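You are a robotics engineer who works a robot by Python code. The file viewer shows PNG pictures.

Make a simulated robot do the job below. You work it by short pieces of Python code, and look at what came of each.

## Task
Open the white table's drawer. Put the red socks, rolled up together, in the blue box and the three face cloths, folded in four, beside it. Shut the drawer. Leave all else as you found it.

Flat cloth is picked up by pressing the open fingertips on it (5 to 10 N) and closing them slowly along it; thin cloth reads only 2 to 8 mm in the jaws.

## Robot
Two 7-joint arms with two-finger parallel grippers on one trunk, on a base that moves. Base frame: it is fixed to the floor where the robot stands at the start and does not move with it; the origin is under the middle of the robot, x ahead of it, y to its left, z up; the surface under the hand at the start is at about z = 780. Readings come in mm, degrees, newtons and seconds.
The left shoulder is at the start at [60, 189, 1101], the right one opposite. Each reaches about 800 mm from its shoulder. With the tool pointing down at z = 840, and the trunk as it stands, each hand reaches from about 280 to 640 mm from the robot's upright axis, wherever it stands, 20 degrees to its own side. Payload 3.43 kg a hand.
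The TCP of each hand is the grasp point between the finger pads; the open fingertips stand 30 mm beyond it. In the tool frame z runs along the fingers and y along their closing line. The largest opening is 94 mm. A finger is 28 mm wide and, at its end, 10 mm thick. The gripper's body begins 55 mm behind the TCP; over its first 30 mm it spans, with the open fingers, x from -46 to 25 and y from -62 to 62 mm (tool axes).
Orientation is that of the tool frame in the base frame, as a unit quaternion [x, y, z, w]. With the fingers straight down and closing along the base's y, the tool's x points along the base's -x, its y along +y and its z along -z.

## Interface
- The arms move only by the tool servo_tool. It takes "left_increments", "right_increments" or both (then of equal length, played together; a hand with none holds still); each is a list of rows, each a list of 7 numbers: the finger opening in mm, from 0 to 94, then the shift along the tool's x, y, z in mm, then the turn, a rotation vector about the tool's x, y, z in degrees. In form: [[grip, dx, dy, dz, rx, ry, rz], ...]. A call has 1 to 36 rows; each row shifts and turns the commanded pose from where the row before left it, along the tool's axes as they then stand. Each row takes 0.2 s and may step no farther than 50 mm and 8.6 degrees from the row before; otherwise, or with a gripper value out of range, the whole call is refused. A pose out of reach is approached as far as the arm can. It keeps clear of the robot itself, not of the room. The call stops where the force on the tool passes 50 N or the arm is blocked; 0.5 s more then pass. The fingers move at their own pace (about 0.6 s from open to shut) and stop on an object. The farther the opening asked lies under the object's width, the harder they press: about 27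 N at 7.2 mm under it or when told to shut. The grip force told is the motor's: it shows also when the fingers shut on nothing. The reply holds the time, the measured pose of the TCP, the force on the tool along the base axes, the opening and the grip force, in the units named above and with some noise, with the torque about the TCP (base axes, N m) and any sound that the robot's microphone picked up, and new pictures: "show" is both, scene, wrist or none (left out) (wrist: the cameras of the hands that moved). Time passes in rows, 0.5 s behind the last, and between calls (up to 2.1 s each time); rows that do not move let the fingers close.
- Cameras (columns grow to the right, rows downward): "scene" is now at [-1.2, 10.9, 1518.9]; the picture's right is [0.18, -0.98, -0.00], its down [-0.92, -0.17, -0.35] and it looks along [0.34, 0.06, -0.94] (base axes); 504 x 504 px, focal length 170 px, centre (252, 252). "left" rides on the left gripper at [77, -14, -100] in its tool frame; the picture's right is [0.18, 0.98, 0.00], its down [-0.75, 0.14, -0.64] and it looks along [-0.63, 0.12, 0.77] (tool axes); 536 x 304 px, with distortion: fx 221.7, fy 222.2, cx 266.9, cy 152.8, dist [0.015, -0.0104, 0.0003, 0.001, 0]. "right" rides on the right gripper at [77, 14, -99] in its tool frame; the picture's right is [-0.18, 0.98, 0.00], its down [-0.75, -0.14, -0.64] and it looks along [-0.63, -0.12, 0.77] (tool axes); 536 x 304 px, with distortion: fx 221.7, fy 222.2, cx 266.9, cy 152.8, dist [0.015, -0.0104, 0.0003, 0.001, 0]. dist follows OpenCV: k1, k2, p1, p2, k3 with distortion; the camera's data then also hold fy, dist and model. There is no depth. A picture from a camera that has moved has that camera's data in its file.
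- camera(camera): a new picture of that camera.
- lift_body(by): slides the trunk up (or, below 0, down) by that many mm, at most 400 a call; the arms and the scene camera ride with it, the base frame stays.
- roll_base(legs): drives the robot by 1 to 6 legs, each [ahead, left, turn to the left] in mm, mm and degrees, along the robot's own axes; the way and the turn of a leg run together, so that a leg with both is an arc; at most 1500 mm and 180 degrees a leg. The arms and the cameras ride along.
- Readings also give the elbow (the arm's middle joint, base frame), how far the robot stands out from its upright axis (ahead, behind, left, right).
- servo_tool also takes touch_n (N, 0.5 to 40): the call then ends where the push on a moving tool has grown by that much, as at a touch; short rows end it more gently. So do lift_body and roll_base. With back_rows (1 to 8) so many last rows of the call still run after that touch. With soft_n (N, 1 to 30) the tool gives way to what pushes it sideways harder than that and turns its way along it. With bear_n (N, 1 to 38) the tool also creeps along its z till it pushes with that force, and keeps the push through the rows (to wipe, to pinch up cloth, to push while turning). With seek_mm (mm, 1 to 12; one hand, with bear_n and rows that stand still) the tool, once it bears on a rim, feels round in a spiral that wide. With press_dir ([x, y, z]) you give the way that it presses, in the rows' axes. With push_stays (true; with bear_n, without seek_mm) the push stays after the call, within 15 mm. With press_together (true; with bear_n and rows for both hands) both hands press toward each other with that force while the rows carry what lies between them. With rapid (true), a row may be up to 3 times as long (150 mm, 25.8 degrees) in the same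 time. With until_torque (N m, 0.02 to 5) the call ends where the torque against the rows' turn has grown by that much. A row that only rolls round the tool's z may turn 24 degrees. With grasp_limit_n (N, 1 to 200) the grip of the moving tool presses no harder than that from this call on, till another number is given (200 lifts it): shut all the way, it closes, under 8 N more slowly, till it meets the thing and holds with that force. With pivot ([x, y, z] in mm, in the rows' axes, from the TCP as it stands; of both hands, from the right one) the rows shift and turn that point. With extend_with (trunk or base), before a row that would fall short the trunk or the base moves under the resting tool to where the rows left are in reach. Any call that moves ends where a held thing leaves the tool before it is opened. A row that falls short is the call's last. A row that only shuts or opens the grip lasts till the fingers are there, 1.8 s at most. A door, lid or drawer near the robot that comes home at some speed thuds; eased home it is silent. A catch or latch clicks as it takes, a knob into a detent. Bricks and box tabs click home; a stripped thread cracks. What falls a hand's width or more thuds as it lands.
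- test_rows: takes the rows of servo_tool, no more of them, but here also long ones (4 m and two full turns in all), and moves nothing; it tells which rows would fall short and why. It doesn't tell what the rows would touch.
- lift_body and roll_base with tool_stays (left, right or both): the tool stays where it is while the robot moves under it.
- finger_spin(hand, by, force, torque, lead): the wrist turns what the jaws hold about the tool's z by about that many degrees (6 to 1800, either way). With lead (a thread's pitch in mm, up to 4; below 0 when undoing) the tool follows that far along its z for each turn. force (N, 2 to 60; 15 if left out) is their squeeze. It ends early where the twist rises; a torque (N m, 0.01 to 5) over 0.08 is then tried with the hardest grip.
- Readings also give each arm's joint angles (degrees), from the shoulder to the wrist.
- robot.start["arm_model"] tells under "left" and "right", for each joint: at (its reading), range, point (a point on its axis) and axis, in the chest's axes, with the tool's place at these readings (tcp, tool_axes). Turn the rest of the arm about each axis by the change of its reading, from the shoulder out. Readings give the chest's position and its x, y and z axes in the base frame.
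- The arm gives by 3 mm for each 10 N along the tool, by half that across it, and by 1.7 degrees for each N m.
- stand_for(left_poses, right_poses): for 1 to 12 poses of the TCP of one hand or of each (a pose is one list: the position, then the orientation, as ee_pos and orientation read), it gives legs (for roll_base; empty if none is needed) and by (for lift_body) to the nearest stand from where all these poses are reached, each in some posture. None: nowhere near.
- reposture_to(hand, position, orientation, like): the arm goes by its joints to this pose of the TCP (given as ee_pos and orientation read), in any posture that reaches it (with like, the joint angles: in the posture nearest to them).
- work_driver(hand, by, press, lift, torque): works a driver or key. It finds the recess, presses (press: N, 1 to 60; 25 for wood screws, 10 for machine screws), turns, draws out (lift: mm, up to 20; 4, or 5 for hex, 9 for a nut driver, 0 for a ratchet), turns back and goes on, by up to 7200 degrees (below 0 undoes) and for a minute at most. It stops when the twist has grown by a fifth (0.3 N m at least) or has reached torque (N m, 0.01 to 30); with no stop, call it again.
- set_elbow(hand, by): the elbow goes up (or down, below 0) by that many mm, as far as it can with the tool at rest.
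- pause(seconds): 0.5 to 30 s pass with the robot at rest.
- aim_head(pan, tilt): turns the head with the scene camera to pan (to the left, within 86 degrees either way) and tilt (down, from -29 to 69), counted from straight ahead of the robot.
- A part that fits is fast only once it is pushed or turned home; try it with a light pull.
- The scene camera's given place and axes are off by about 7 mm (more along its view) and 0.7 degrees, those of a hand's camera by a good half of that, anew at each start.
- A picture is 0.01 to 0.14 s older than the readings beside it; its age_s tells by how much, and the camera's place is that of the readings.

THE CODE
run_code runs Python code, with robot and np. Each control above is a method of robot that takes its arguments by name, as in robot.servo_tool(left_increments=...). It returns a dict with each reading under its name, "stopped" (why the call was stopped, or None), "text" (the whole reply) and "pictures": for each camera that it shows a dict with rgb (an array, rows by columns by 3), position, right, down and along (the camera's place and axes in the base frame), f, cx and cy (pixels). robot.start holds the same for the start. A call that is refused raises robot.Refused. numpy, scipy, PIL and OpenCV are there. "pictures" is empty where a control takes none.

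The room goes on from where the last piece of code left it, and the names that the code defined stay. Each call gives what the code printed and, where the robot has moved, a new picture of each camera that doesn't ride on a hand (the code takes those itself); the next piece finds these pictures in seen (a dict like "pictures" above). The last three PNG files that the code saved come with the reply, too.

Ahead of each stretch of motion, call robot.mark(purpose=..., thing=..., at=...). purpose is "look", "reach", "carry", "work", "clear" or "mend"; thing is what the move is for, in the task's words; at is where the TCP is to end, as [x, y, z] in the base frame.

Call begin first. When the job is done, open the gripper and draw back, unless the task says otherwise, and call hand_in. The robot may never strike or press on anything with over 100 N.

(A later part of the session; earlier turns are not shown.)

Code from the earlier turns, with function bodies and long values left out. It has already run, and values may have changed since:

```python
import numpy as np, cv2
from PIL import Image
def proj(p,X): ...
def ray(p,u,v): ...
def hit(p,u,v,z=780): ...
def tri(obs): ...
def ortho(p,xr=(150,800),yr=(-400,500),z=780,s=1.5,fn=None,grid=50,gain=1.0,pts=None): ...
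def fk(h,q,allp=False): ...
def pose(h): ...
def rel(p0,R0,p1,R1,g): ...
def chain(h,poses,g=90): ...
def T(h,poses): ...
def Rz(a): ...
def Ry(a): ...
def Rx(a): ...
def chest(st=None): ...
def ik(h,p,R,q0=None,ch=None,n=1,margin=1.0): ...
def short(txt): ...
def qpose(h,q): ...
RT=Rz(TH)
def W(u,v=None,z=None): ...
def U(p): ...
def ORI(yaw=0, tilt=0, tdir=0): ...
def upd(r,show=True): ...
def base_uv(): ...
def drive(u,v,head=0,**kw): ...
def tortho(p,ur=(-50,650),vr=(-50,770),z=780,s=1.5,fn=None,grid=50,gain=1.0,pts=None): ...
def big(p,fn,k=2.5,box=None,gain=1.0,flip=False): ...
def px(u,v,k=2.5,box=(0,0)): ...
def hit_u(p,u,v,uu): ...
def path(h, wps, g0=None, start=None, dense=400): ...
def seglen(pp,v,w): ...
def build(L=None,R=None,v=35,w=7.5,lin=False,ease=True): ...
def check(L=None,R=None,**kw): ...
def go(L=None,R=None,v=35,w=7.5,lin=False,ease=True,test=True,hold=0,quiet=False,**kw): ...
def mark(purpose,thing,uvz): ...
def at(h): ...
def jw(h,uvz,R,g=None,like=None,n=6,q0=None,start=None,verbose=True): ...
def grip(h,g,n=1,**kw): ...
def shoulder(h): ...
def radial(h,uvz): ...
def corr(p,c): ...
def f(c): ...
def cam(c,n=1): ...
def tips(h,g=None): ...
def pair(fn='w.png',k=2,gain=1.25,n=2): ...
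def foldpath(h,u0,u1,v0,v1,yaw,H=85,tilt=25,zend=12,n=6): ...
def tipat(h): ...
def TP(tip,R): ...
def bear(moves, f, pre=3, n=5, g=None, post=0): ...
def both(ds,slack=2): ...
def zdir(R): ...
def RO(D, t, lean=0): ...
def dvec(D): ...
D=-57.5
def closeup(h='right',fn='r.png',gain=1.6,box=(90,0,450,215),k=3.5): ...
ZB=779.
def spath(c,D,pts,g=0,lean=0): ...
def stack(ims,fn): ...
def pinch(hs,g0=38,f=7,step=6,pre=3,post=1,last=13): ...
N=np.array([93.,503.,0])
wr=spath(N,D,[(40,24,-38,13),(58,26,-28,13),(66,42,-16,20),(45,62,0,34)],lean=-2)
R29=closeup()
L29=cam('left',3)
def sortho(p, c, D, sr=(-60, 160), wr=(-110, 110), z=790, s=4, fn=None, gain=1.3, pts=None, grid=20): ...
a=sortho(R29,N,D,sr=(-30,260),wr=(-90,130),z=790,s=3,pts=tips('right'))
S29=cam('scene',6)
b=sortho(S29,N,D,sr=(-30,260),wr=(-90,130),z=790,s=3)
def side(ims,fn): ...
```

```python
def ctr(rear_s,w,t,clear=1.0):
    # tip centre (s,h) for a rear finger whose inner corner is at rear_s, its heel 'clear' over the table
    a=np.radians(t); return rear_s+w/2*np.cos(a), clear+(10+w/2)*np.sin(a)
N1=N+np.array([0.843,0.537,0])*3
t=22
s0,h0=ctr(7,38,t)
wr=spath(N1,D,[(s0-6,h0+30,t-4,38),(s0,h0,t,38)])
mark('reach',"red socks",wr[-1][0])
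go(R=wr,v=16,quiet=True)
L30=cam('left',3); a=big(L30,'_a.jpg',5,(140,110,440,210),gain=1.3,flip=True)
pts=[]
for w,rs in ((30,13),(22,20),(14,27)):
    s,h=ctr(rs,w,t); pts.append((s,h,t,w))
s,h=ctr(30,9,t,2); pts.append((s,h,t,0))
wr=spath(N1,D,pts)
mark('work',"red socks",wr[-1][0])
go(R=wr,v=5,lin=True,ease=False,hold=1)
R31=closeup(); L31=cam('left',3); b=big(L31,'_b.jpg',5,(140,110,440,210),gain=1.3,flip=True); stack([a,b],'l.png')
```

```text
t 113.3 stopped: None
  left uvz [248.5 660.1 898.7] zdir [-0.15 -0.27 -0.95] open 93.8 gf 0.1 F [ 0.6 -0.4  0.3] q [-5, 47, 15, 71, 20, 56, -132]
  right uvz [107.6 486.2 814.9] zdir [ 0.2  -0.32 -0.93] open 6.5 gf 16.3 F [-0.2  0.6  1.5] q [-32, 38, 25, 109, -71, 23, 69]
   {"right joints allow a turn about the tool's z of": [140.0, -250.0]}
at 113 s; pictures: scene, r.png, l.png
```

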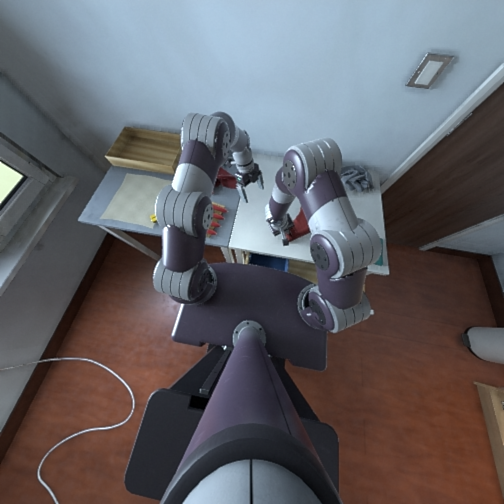

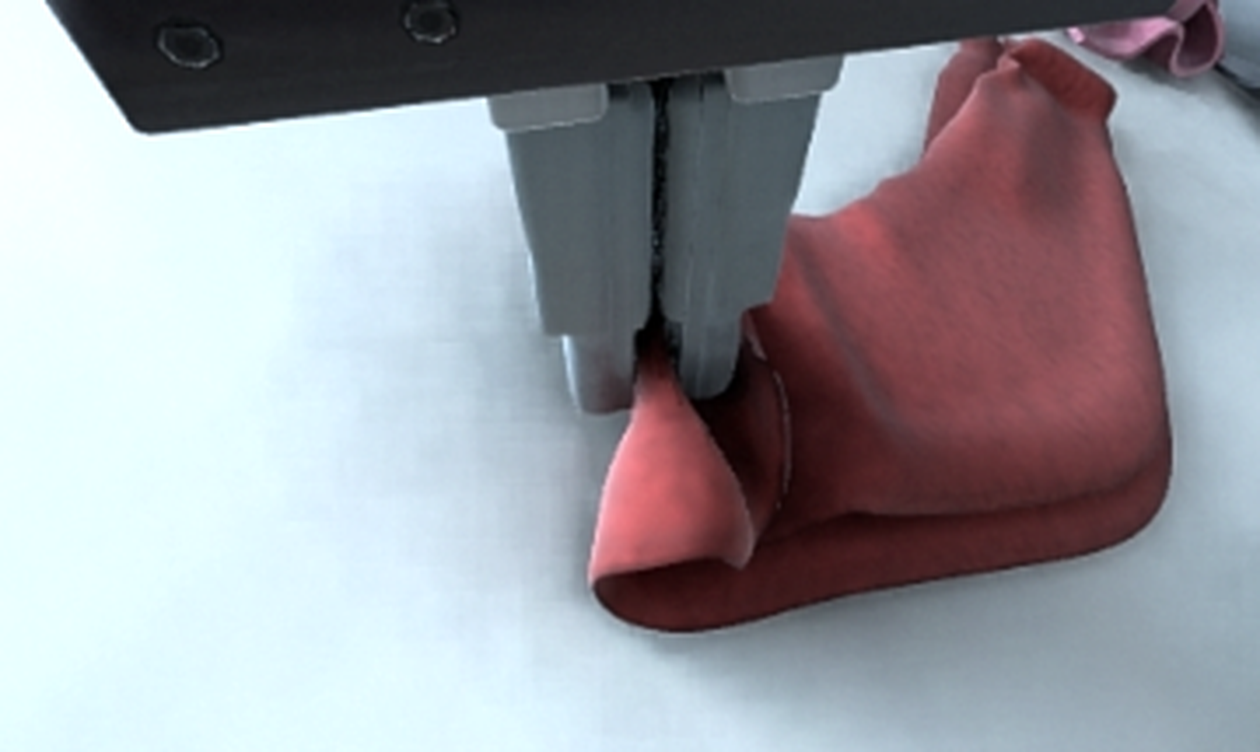

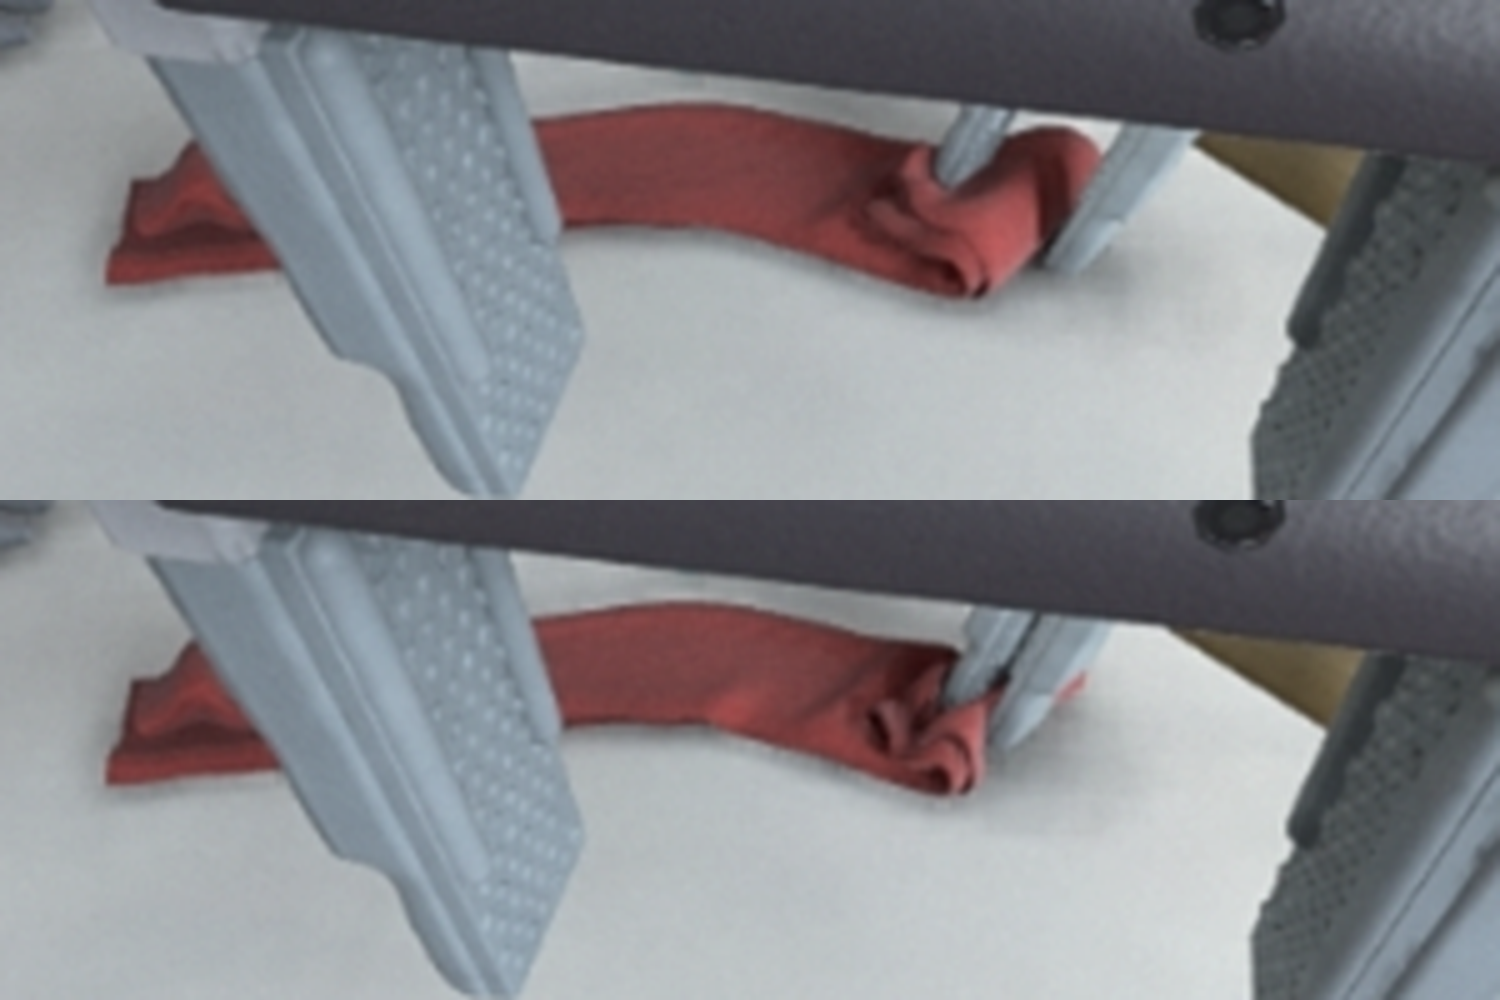

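```python
def maxtilt(c,D,s,h,lean=0,hand='right'):
    for t in range(-55,0,2):
        w=spath(c,D,[(s,h,t)],lean=lean)[0]
        e,q=ik(hand,W(w[0]),w[1],q0=[5,50,15,95,40,50,-70],margin=3)
        if e<0.8: return t
print(maxtilt(N1,D,86,23),maxtilt(N1,D,86,23,-6))
tm=maxtilt(N1,D,88,23,-6)
wr=spath(N1,D,[(36,20,12)])+spath(N1,D,[(42,32,-4),(56,36,-20)],lean=-3)+spath(N1,D,[(73,31,tm+6),(88,24,tm)],lean=-6)
mark('work',"red socks",wr[-1][0])
go(R=wr,v=12,w=6.5)
R32=closeup(); L32=cam('left',3); big(L32,'l.png',5,(140,110,440,210),gain=1.3,flip=True)
```

```text
-33 -37
t 116.7 stopped: None
  left uvz [248.7 659.4 898.5] zdir [-0.14 -0.26 -0.95] open 93.8 gf 0.1 F [ 0.6 -0.4  0.2] q [-5, 47, 15, 71, 20, 56, -132]
  right uvz [149.4 413.  826.3] zdir [-0.24  0.56 -0.79] open 6.1 gf 15.1 F [-0.  -0.3  0.5] q [11, 62, -4, 101, 41, 51, -76]
   {"right joints allow a turn about the tool's z of": [240.0, -90.0]}
at 117 s; pictures: scene, r.png, l.png
```

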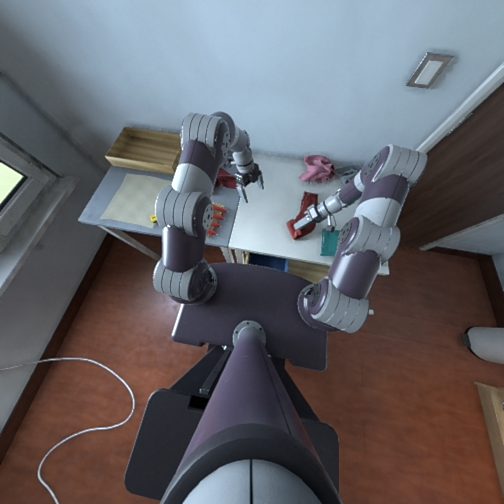

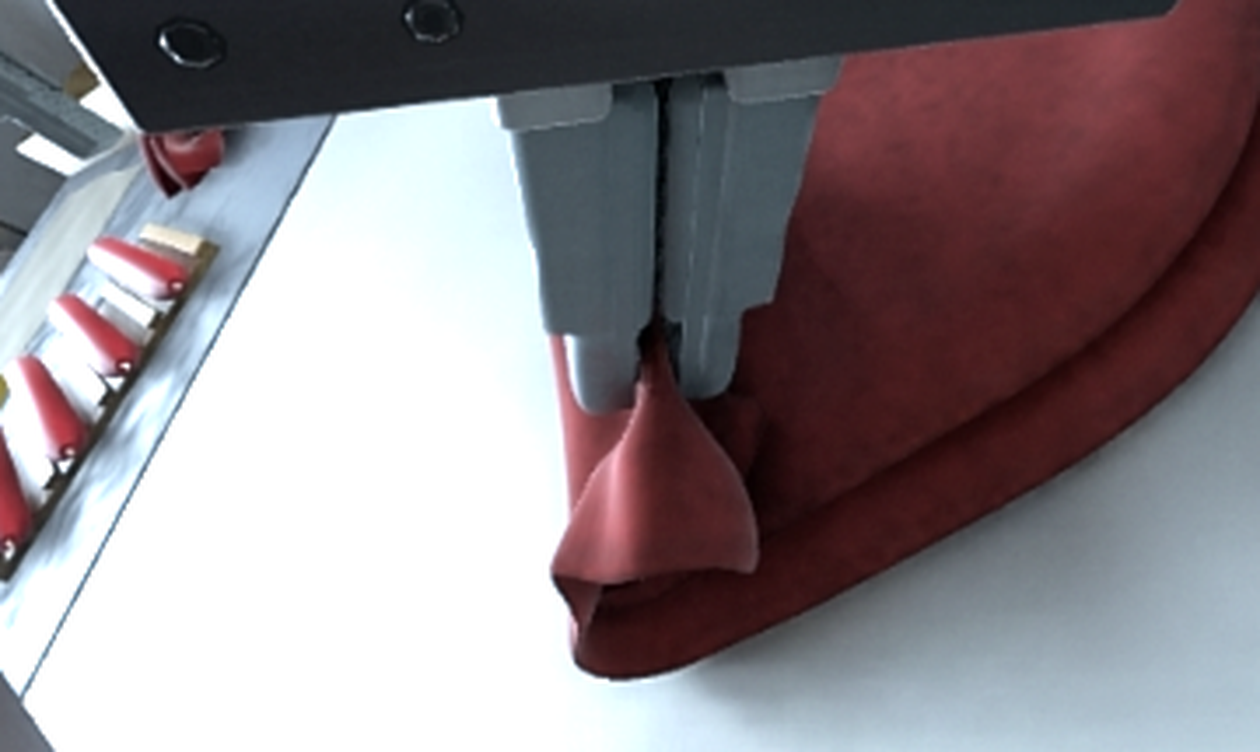

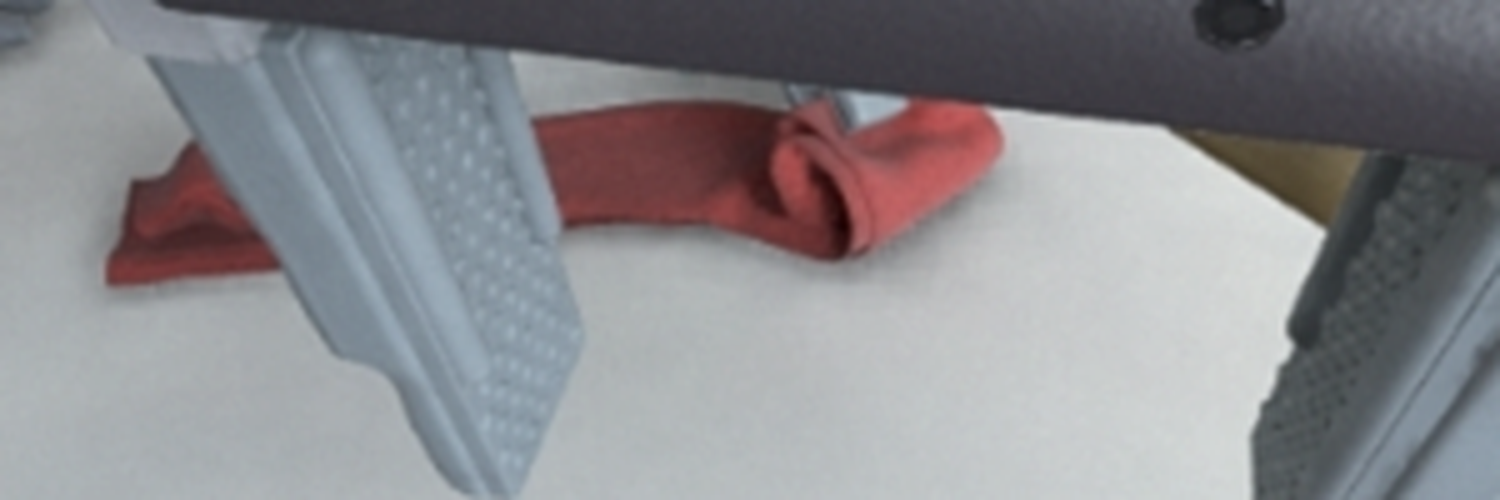

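```python
wr=spath(N1,D,[(97,26,-35),(104,22,-35)],lean=-6)
mark('work',"red socks",wr[-1][0])
go(R=wr,v=8,w=6.5,quiet=True)
R33=cam('right',3); a=big(R33,'_a.jpg',3,(90,0,450,170),gain=1.6,flip=True)
wr=spath(N1,D,[(105,27,-32,18),(124,29,-22,18),(128,48,-10,24)],lean=-4)+spath(N1,D,[(105,70,0,40)])
mark('clear',"red socks",wr[-1][0])
go(R=wr,v=12,w=7,ease=False)
R34=cam('right',3); b=big(R34,'_b.jpg',3,(90,0,450,215),gain=1.6,flip=True); stack([a,b],'r.png')
L34=cam('left',3); big(L34,'l.png',5,(140,110,440,210),gain=1.3,flip=True)
a=sortho(R34,N,D,sr=(10,300),wr=(-90,130),z=792,s=3,pts=tips('right'))
S34=cam('scene',6); b=sortho(S34,N,D,sr=(10,300),wr=(-90,130),z=792,s=3); side([a,b],'s.png')
```

```text
t 120.0 stopped: None
  left uvz [248.9 659.5 898.4] zdir [-0.15 -0.26 -0.95] open 93.8 gf 0.2 F [ 0.3 -0.6  0.1] q [-5, 47, 15, 71, 20, 56, -132]
  right uvz [152.5 416.4 878.6] zdir [ 0.01 -0.   -1.  ] open 40.1 gf 0.0 F [ 0.1 -0.3  0.2] q [-6, 42, -3, 119, -1, 22, -26]
   {"right joints allow a turn about the tool's z of": [200.0, -140.0]}
at 120 s; pictures: scene, r.png, l.png, s.png
```

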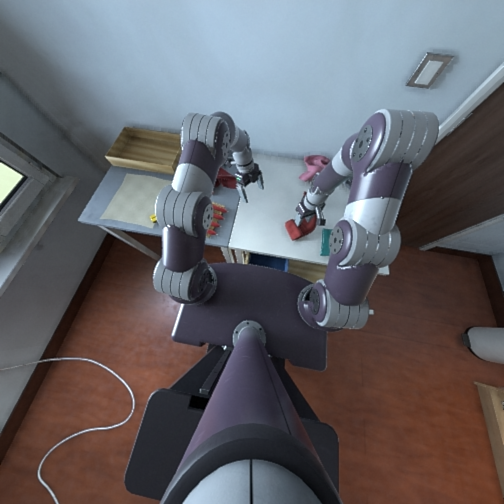

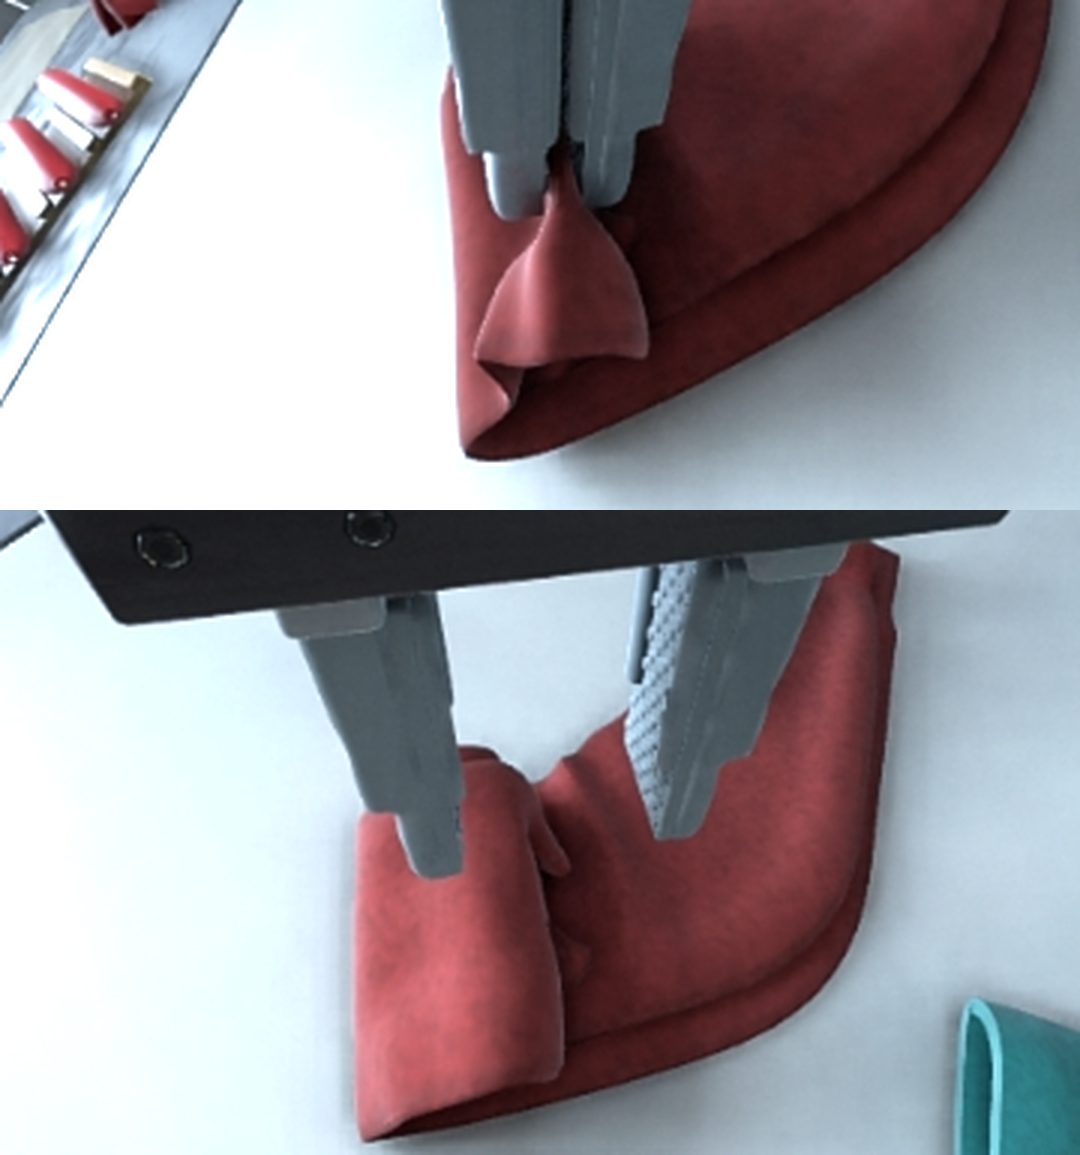

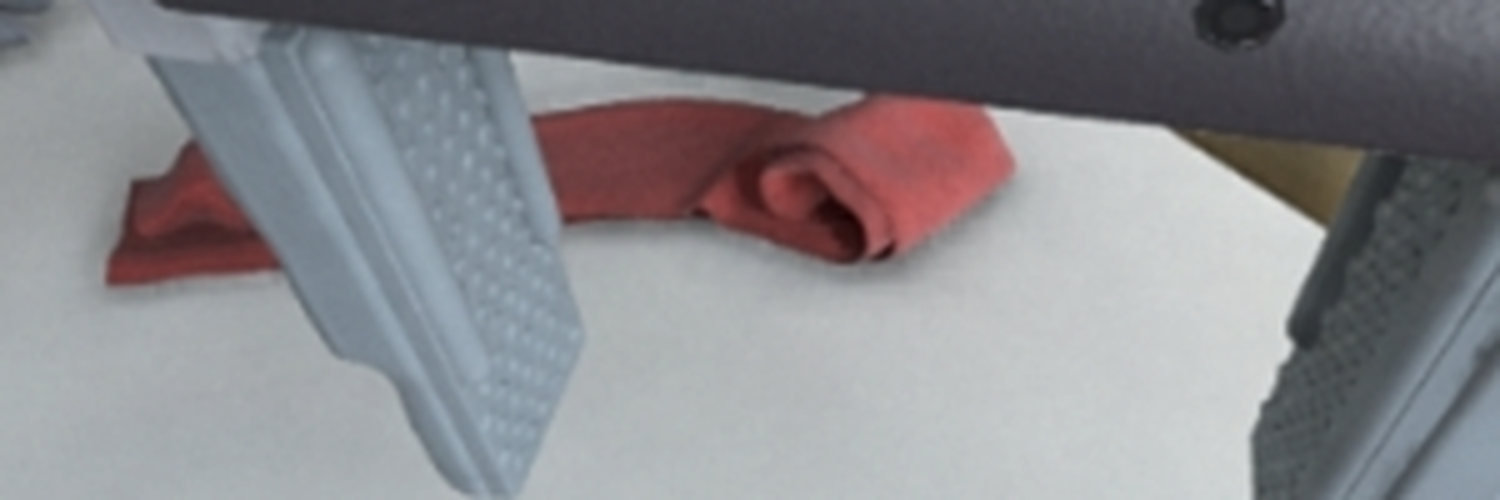

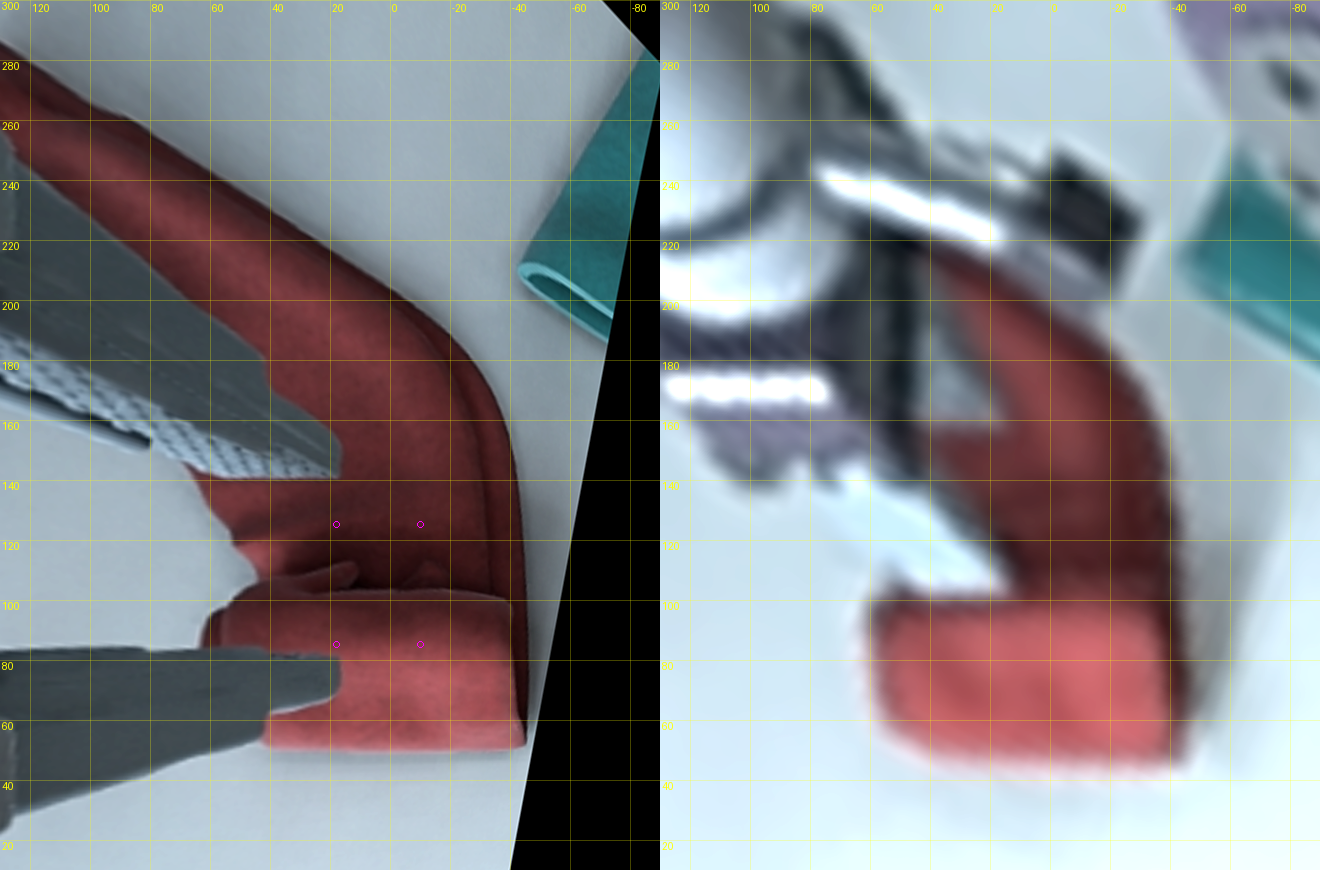

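```python
def scoop(c,D,nose,w0,t,clear=1.0,adv=0.85,thing="red socks",look=True):
    s0,h0=ctr(nose-4,w0,t,clear)
    wr=spath(c,D,[(s0-10,h0+34,t-5,w0),(s0,h0,t,w0)])
    mark('reach',thing,wr[-1][0]); go(R=wr,v=18,quiet=True)
    a=big(cam('left',2),'_a.jpg',5,(140,100,440,210),gain=1.3,flip=True)
    pts=[]
    ws=np.linspace(w0,16,int(round((w0-16)/8))+1)[1:]
    for w in ws:
        s,h=ctr(nose-4+(w0-w)*np.cos(np.radians(t))*adv,w,t,clear); pts.append((s,h,t,w))
    s,h=ctr(nose-4+(w0-11)*np.cos(np.radians(t))*adv,11,t,clear+3); pts.append((s,h,t,0))
    wr=spath(c,D,pts); mark('work',thing,wr[-1][0])
    go(R=wr,v=5.5,lin=True,ease=False,hold=1)
    b=big(cam('left',2),'_b.jpg',5,(140,100,440,210),gain=1.3,flip=True); stack([a,b],'l.png')
    return closeup()
N2=N+np.array([0.843,0.537,0])*5
R35=scoop(N2,D,50,46,27)
print(tipat('right'))
```

```text
t 123.9 stopped: None
  left uvz [248.6 659.9 898.6] zdir [-0.14 -0.26 -0.95] open 93.8 gf 0.0 F [ 0.1 -0.4  0.1] q [-5, 47, 15, 71, 20, 56, -132]
  right uvz [131.  451.7 817.4] zdir [ 0.24 -0.39 -0.89] open 7.1 gf 17.0 F [ 0.2 -0.2  0.9] q [-27, 43, 18, 112, -80, 28, 74]
   {"right joints allow a turn about the tool's z of": [140.0, -250.0]}
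[138.26192401 440.09644417 790.72035762]
at 124 s; pictures: scene, l.png, r.png
```

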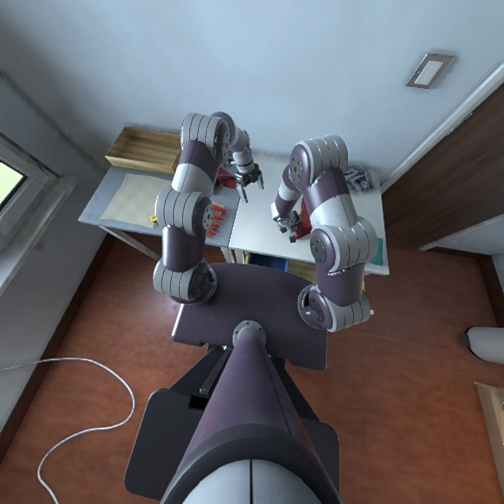

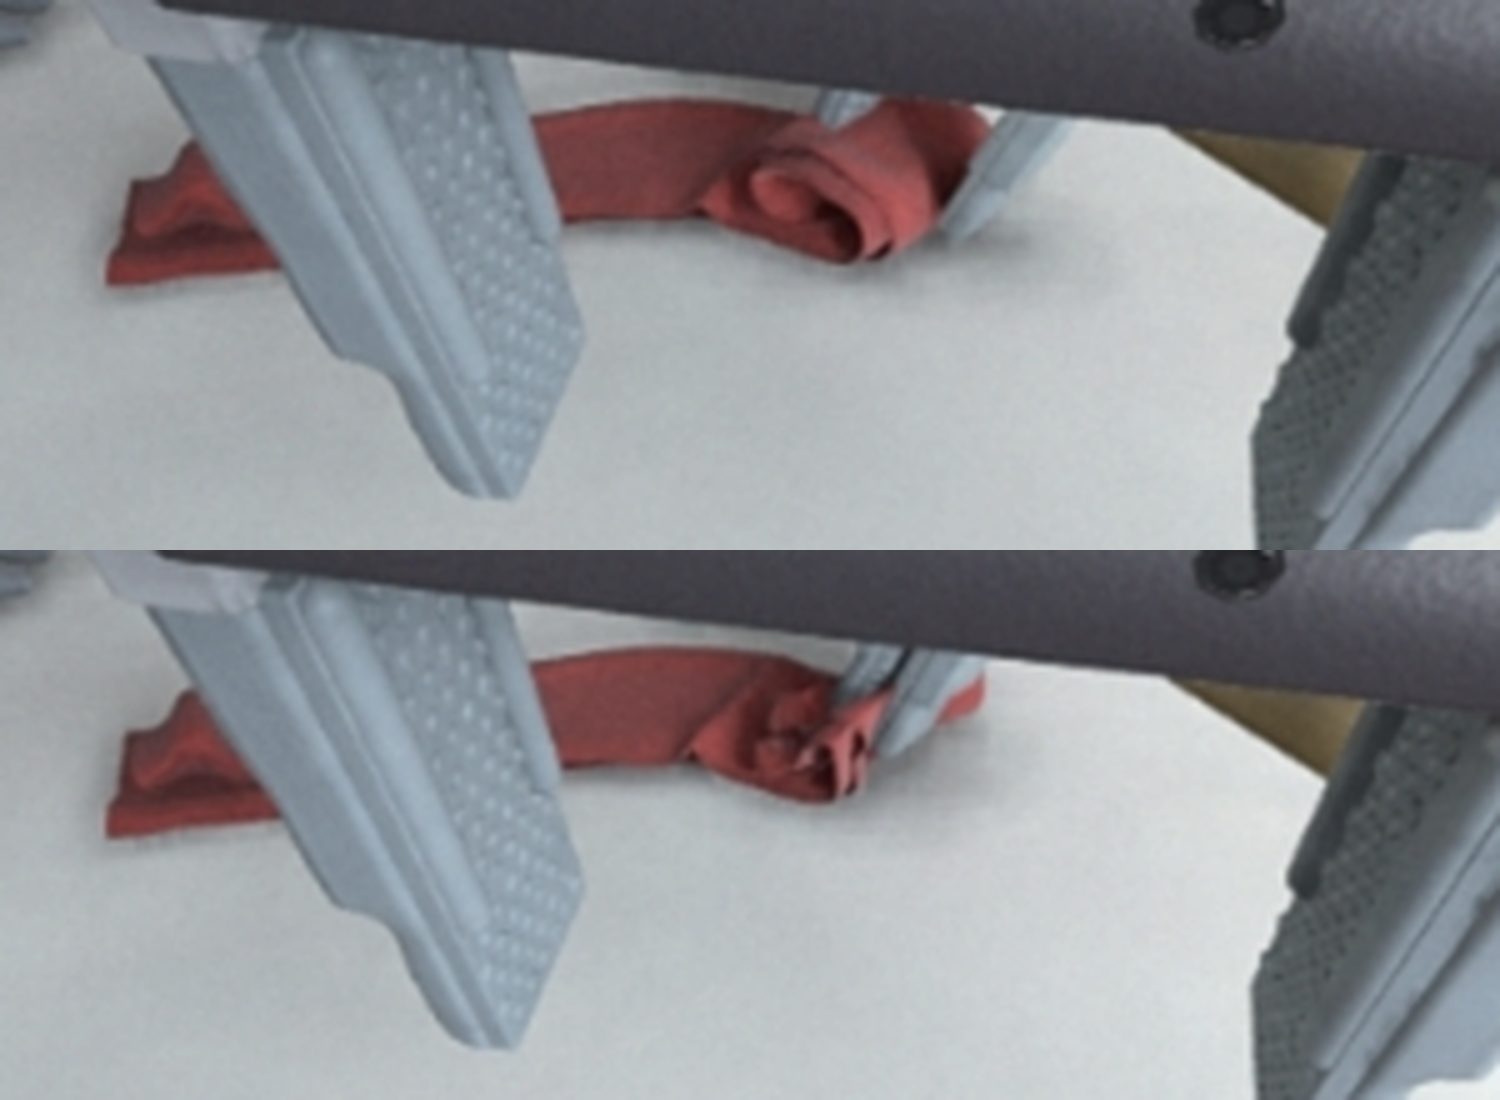

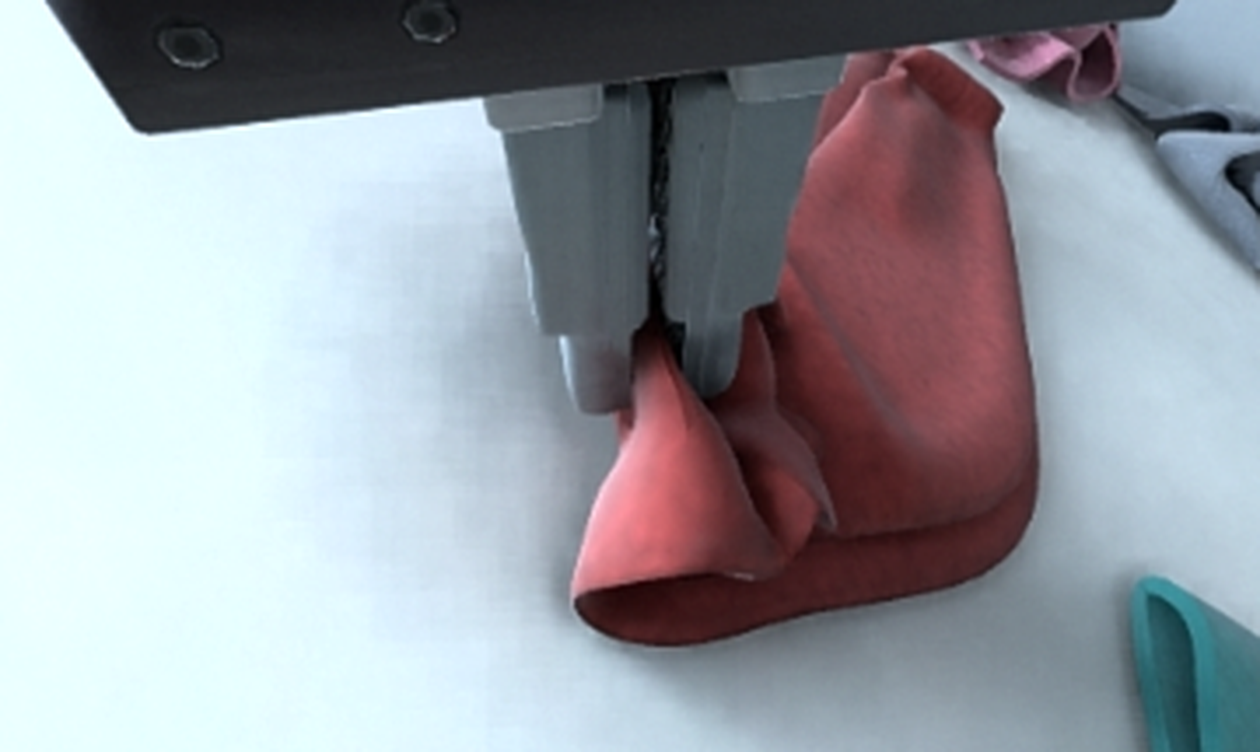

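```python
def upath(pts,g=0):
    out=[]
    for q in pts:
        u,v,h,Dd,t=q[:5]; R=RO(Dd,t,q[5] if len(q)>5 else 0)
        out.append((TP([u,v,ZB+h],R),R,q[6] if len(q)>6 else g))
    return out
wr=upath([(120,450,20,-57,22),(100,452,32,-54,10),(108,436,46,-42,-6),(132,419,44,-26,-21),(158,409,32,-12,-33)])
check(R=wr,v=13,w=7)
mark('work',"red socks",wr[-1][0])
go(R=wr,v=13,w=7)
R36=closeup(); L36=cam('left',3); big(L36,'l.png',5,(140,100,440,210),gain=1.3,flip=True)
S36=cam('scene',6); tortho(S36,fn='s.png',ur=(-20,400),vr=(250,620),s=2,z=790,grid=20,gain=1.2)
```

```text
14 rows: right hand would fall short: row 12, 13, 14 (row 12: joint 6 at its end (1 is at the shoulder); short by 6.0 mm and 3.0 degrees; no clear posture reaches the last pose from here; it does with the base 100.0 mm ahead and 0.0 to the left; it does with the tool turned by [-5.0, -14.0, 0.0] degrees about the base axes; with extend_with the robot looks for a place from which the rows are in reach)
Traceback (most recent call last):
  File "code68", line 11, in <module>
    go(R=wr,v=13,w=7)
    ~~^^^^^^^^^^^^^^^
  File "code13", line 52, in go
    if 'fall short' in t: raise RuntimeError(t)
                          ^^^^^^^^^^^^^^^^^^^^^
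RuntimeError: right hand would fall short: row 12, 13, 14 (row 12: joint 6 at its end (1 is at the shoulder); short by 6.0 mm and 3.0 degrees; no clear posture reaches the last pose from here; it does with the base 100.0 mm ahead and 0.0 to the left; it does with the tool turned by [-5.0, -14.0, 0.0] degrees about the base axes; with extend_with the robot looks for a place from which the rows are in reach)
at 124 s; pictures: scene
```

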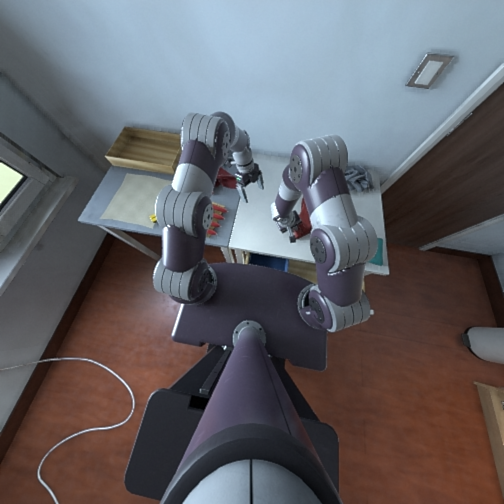

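```python
wr=upath([(120,450,20,-57,22),(98,454,32,-54,10),(104,440,46,-43,-6),(127,424,44,-28,-18),(153,413,31,-14,-24)])
go(R=wr,v=13,w=7)
R36=closeup(); L36=cam('left',3); big(L36,'l.png',5,(140,100,440,210),gain=1.3,flip=True)
S36=cam('scene',6); tortho(S36,fn='s.png',ur=(-20,400),vr=(250,620),s=2,z=790,grid=20,gain=1.2)
```

```text
t 127.5 stopped: None
  left uvz [248.6 659.5 898.7] zdir [-0.14 -0.26 -0.95] open 93.8 gf 0.0 F [ 0.2 -0.6  0.2] q [-5, 47, 15, 71, 20, 56, -132]
  right uvz [164.4 409.4 836.7] zdir [-0.39  0.1  -0.92] open 6.8 gf 15.4 F [-0.2  0.3  0.5] q [-1, 66, -16, 98, 8, 54, -81]
   {"right joints allow a turn about the tool's z of": [250.0, -90.0]}
at 128 s; pictures: scene, r.png, l.png, s.png
```

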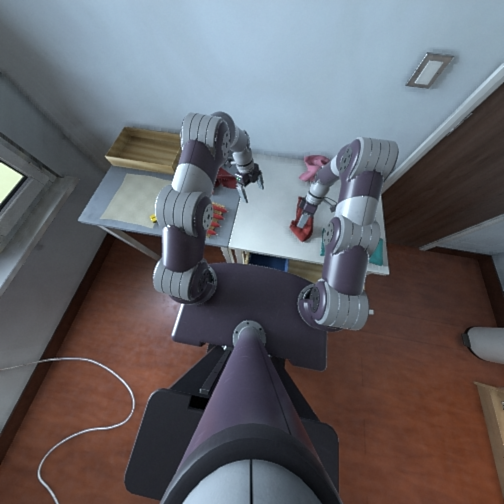

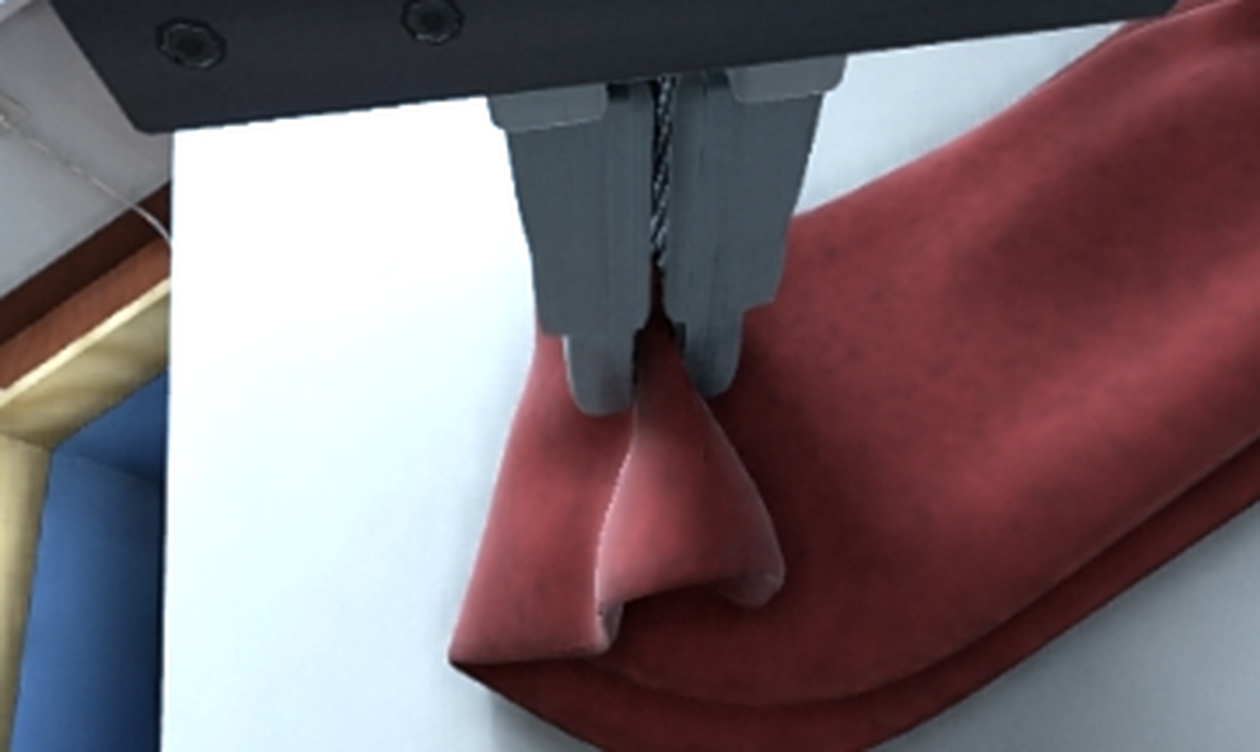

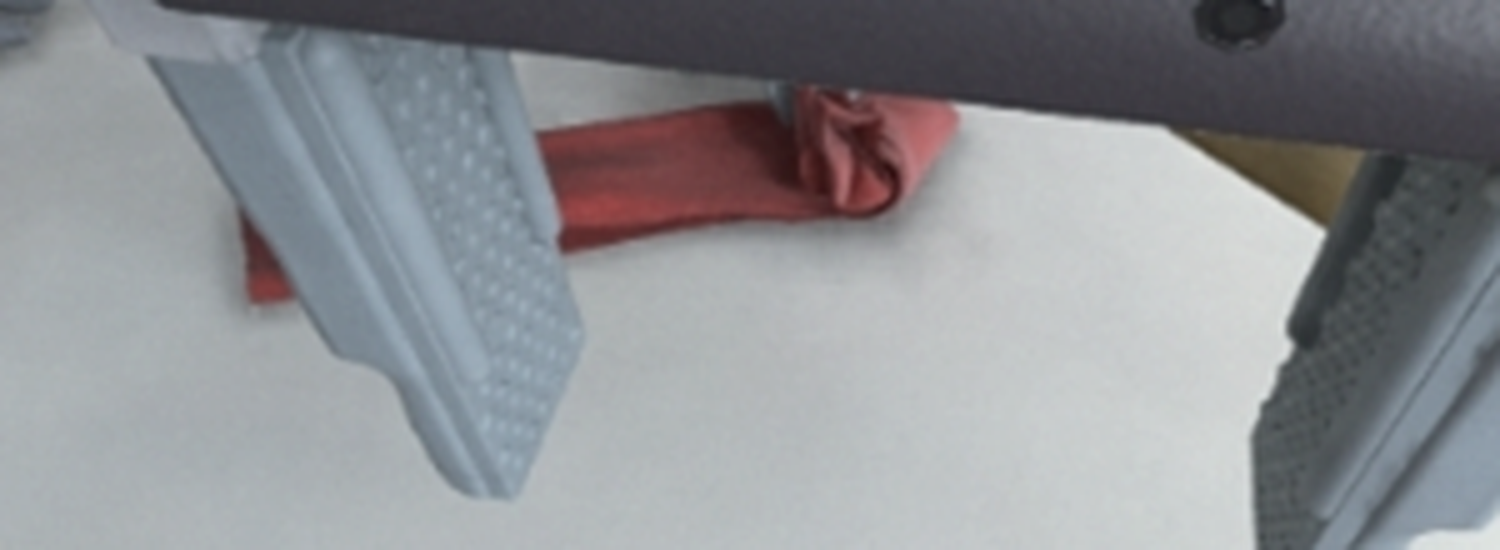

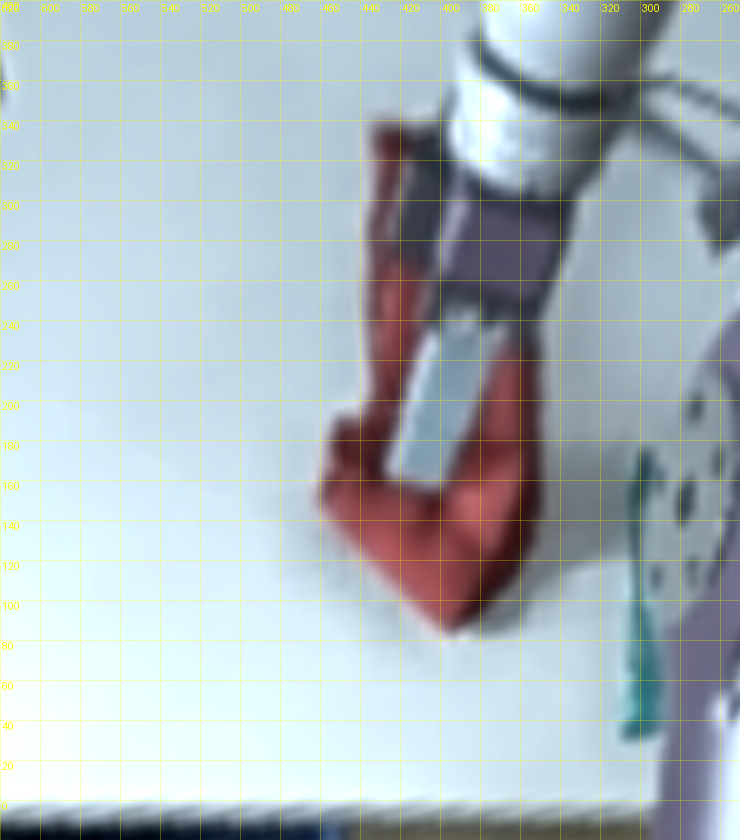

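```python
wr=upath([(168,404,32,-10,-21),(184,399,26,-6,-18)])
mark('work',"red socks",wr[-1][0])
go(R=wr,v=9,w=7)
R37=closeup(); L37=cam('left',3); big(L37,'l.png',5,(140,100,440,210),gain=1.3,flip=True)
```

```text
t 129.2 stopped: None
  left uvz [248.7 659.4 898.6] zdir [-0.14 -0.26 -0.95] open 93.8 gf 0.1 F [ 0.5 -0.3  0.3] q [-5, 47, 15, 71, 20, 56, -132]
  right uvz [193.8 398.2 833.5] zdir [-0.31  0.03 -0.95] open 6.8 gf 15.8 F [0.  0.  0.5] q [-2, 67, -16, 95, 3, 52, -84]
   {"right joints allow a turn about the tool's z of": [250.0, -80.0]}
at 129 s; pictures: scene, r.png, l.png
```

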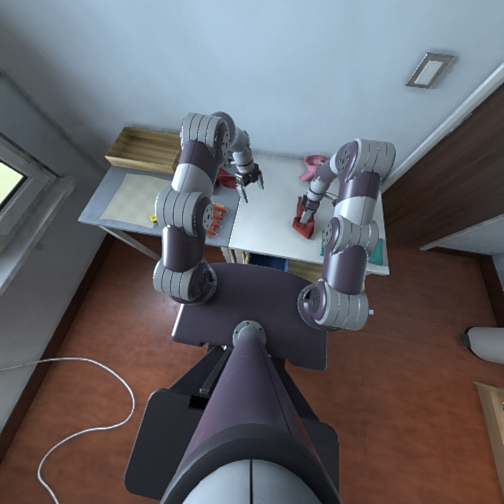

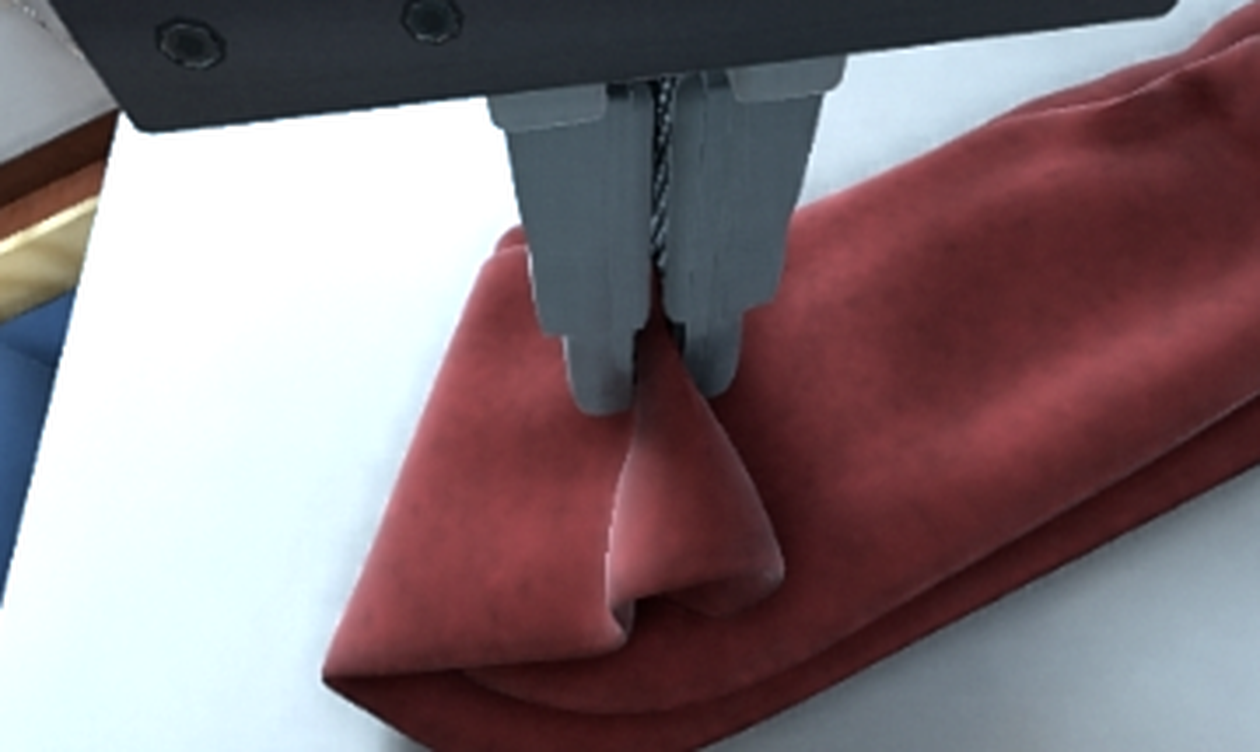

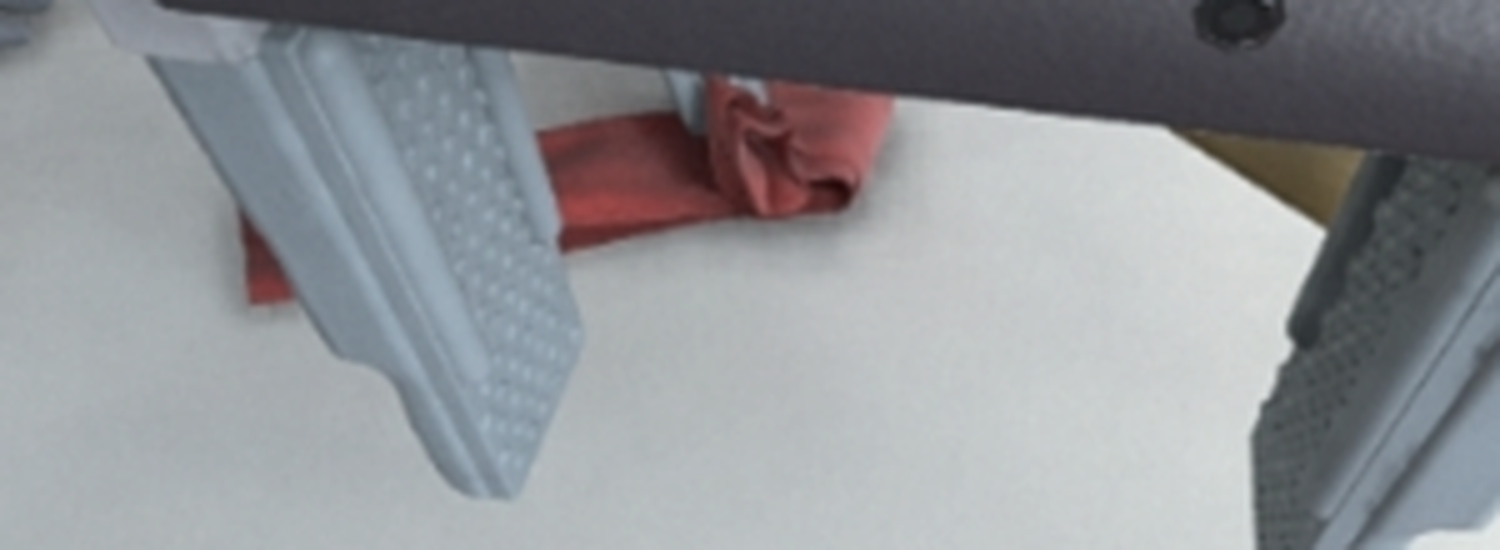

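```python
wr=upath([(202,397,33,-5,-10,0,48),(220,396,33,-4,-4,0,54),(238,395,30,-3,0,0,54),(240,395,50,-3,0,0,54),(200,395,80,-3,4,0,54)])
mark('work',"red socks",wr[-1][0])
go(R=wr,v=10,w=7,ease=False)
R38=closeup(); L38=cam('left',3); big(L38,'l.png',5,(140,100,440,210),gain=1.3,flip=True)
a=tortho(R38,ur=(60,380),vr=(300,520),s=3,z=795,grid=20,gain=1.3,pts=tips('right'))
S38=cam('scene',6); b=tortho(S38,ur=(60,380),vr=(300,520),s=3,z=795,grid=20,gain=1.2); side([a,b],'s.png')
```

```text
t 132.3 stopped: None
  left uvz [248.9 659.4 898.5] zdir [-0.14 -0.26 -0.95] open 93.8 gf 0.1 F [ 0.3 -0.1  0.1] q [-5, 47, 15, 71, 20, 56, -132]
  right uvz [197.7 395.4 888.9] zdir [ 0.07  0.   -1.  ] open 53.4 gf 0.0 F [ 0.1 -0.1 -0.1] q [-2, 48, -13, 116, 0, 24, -84]
   {"right joints allow a turn about the tool's z of": [250.0, -90.0]}
at 132 s; pictures: scene, r.png, l.png, s.png
```

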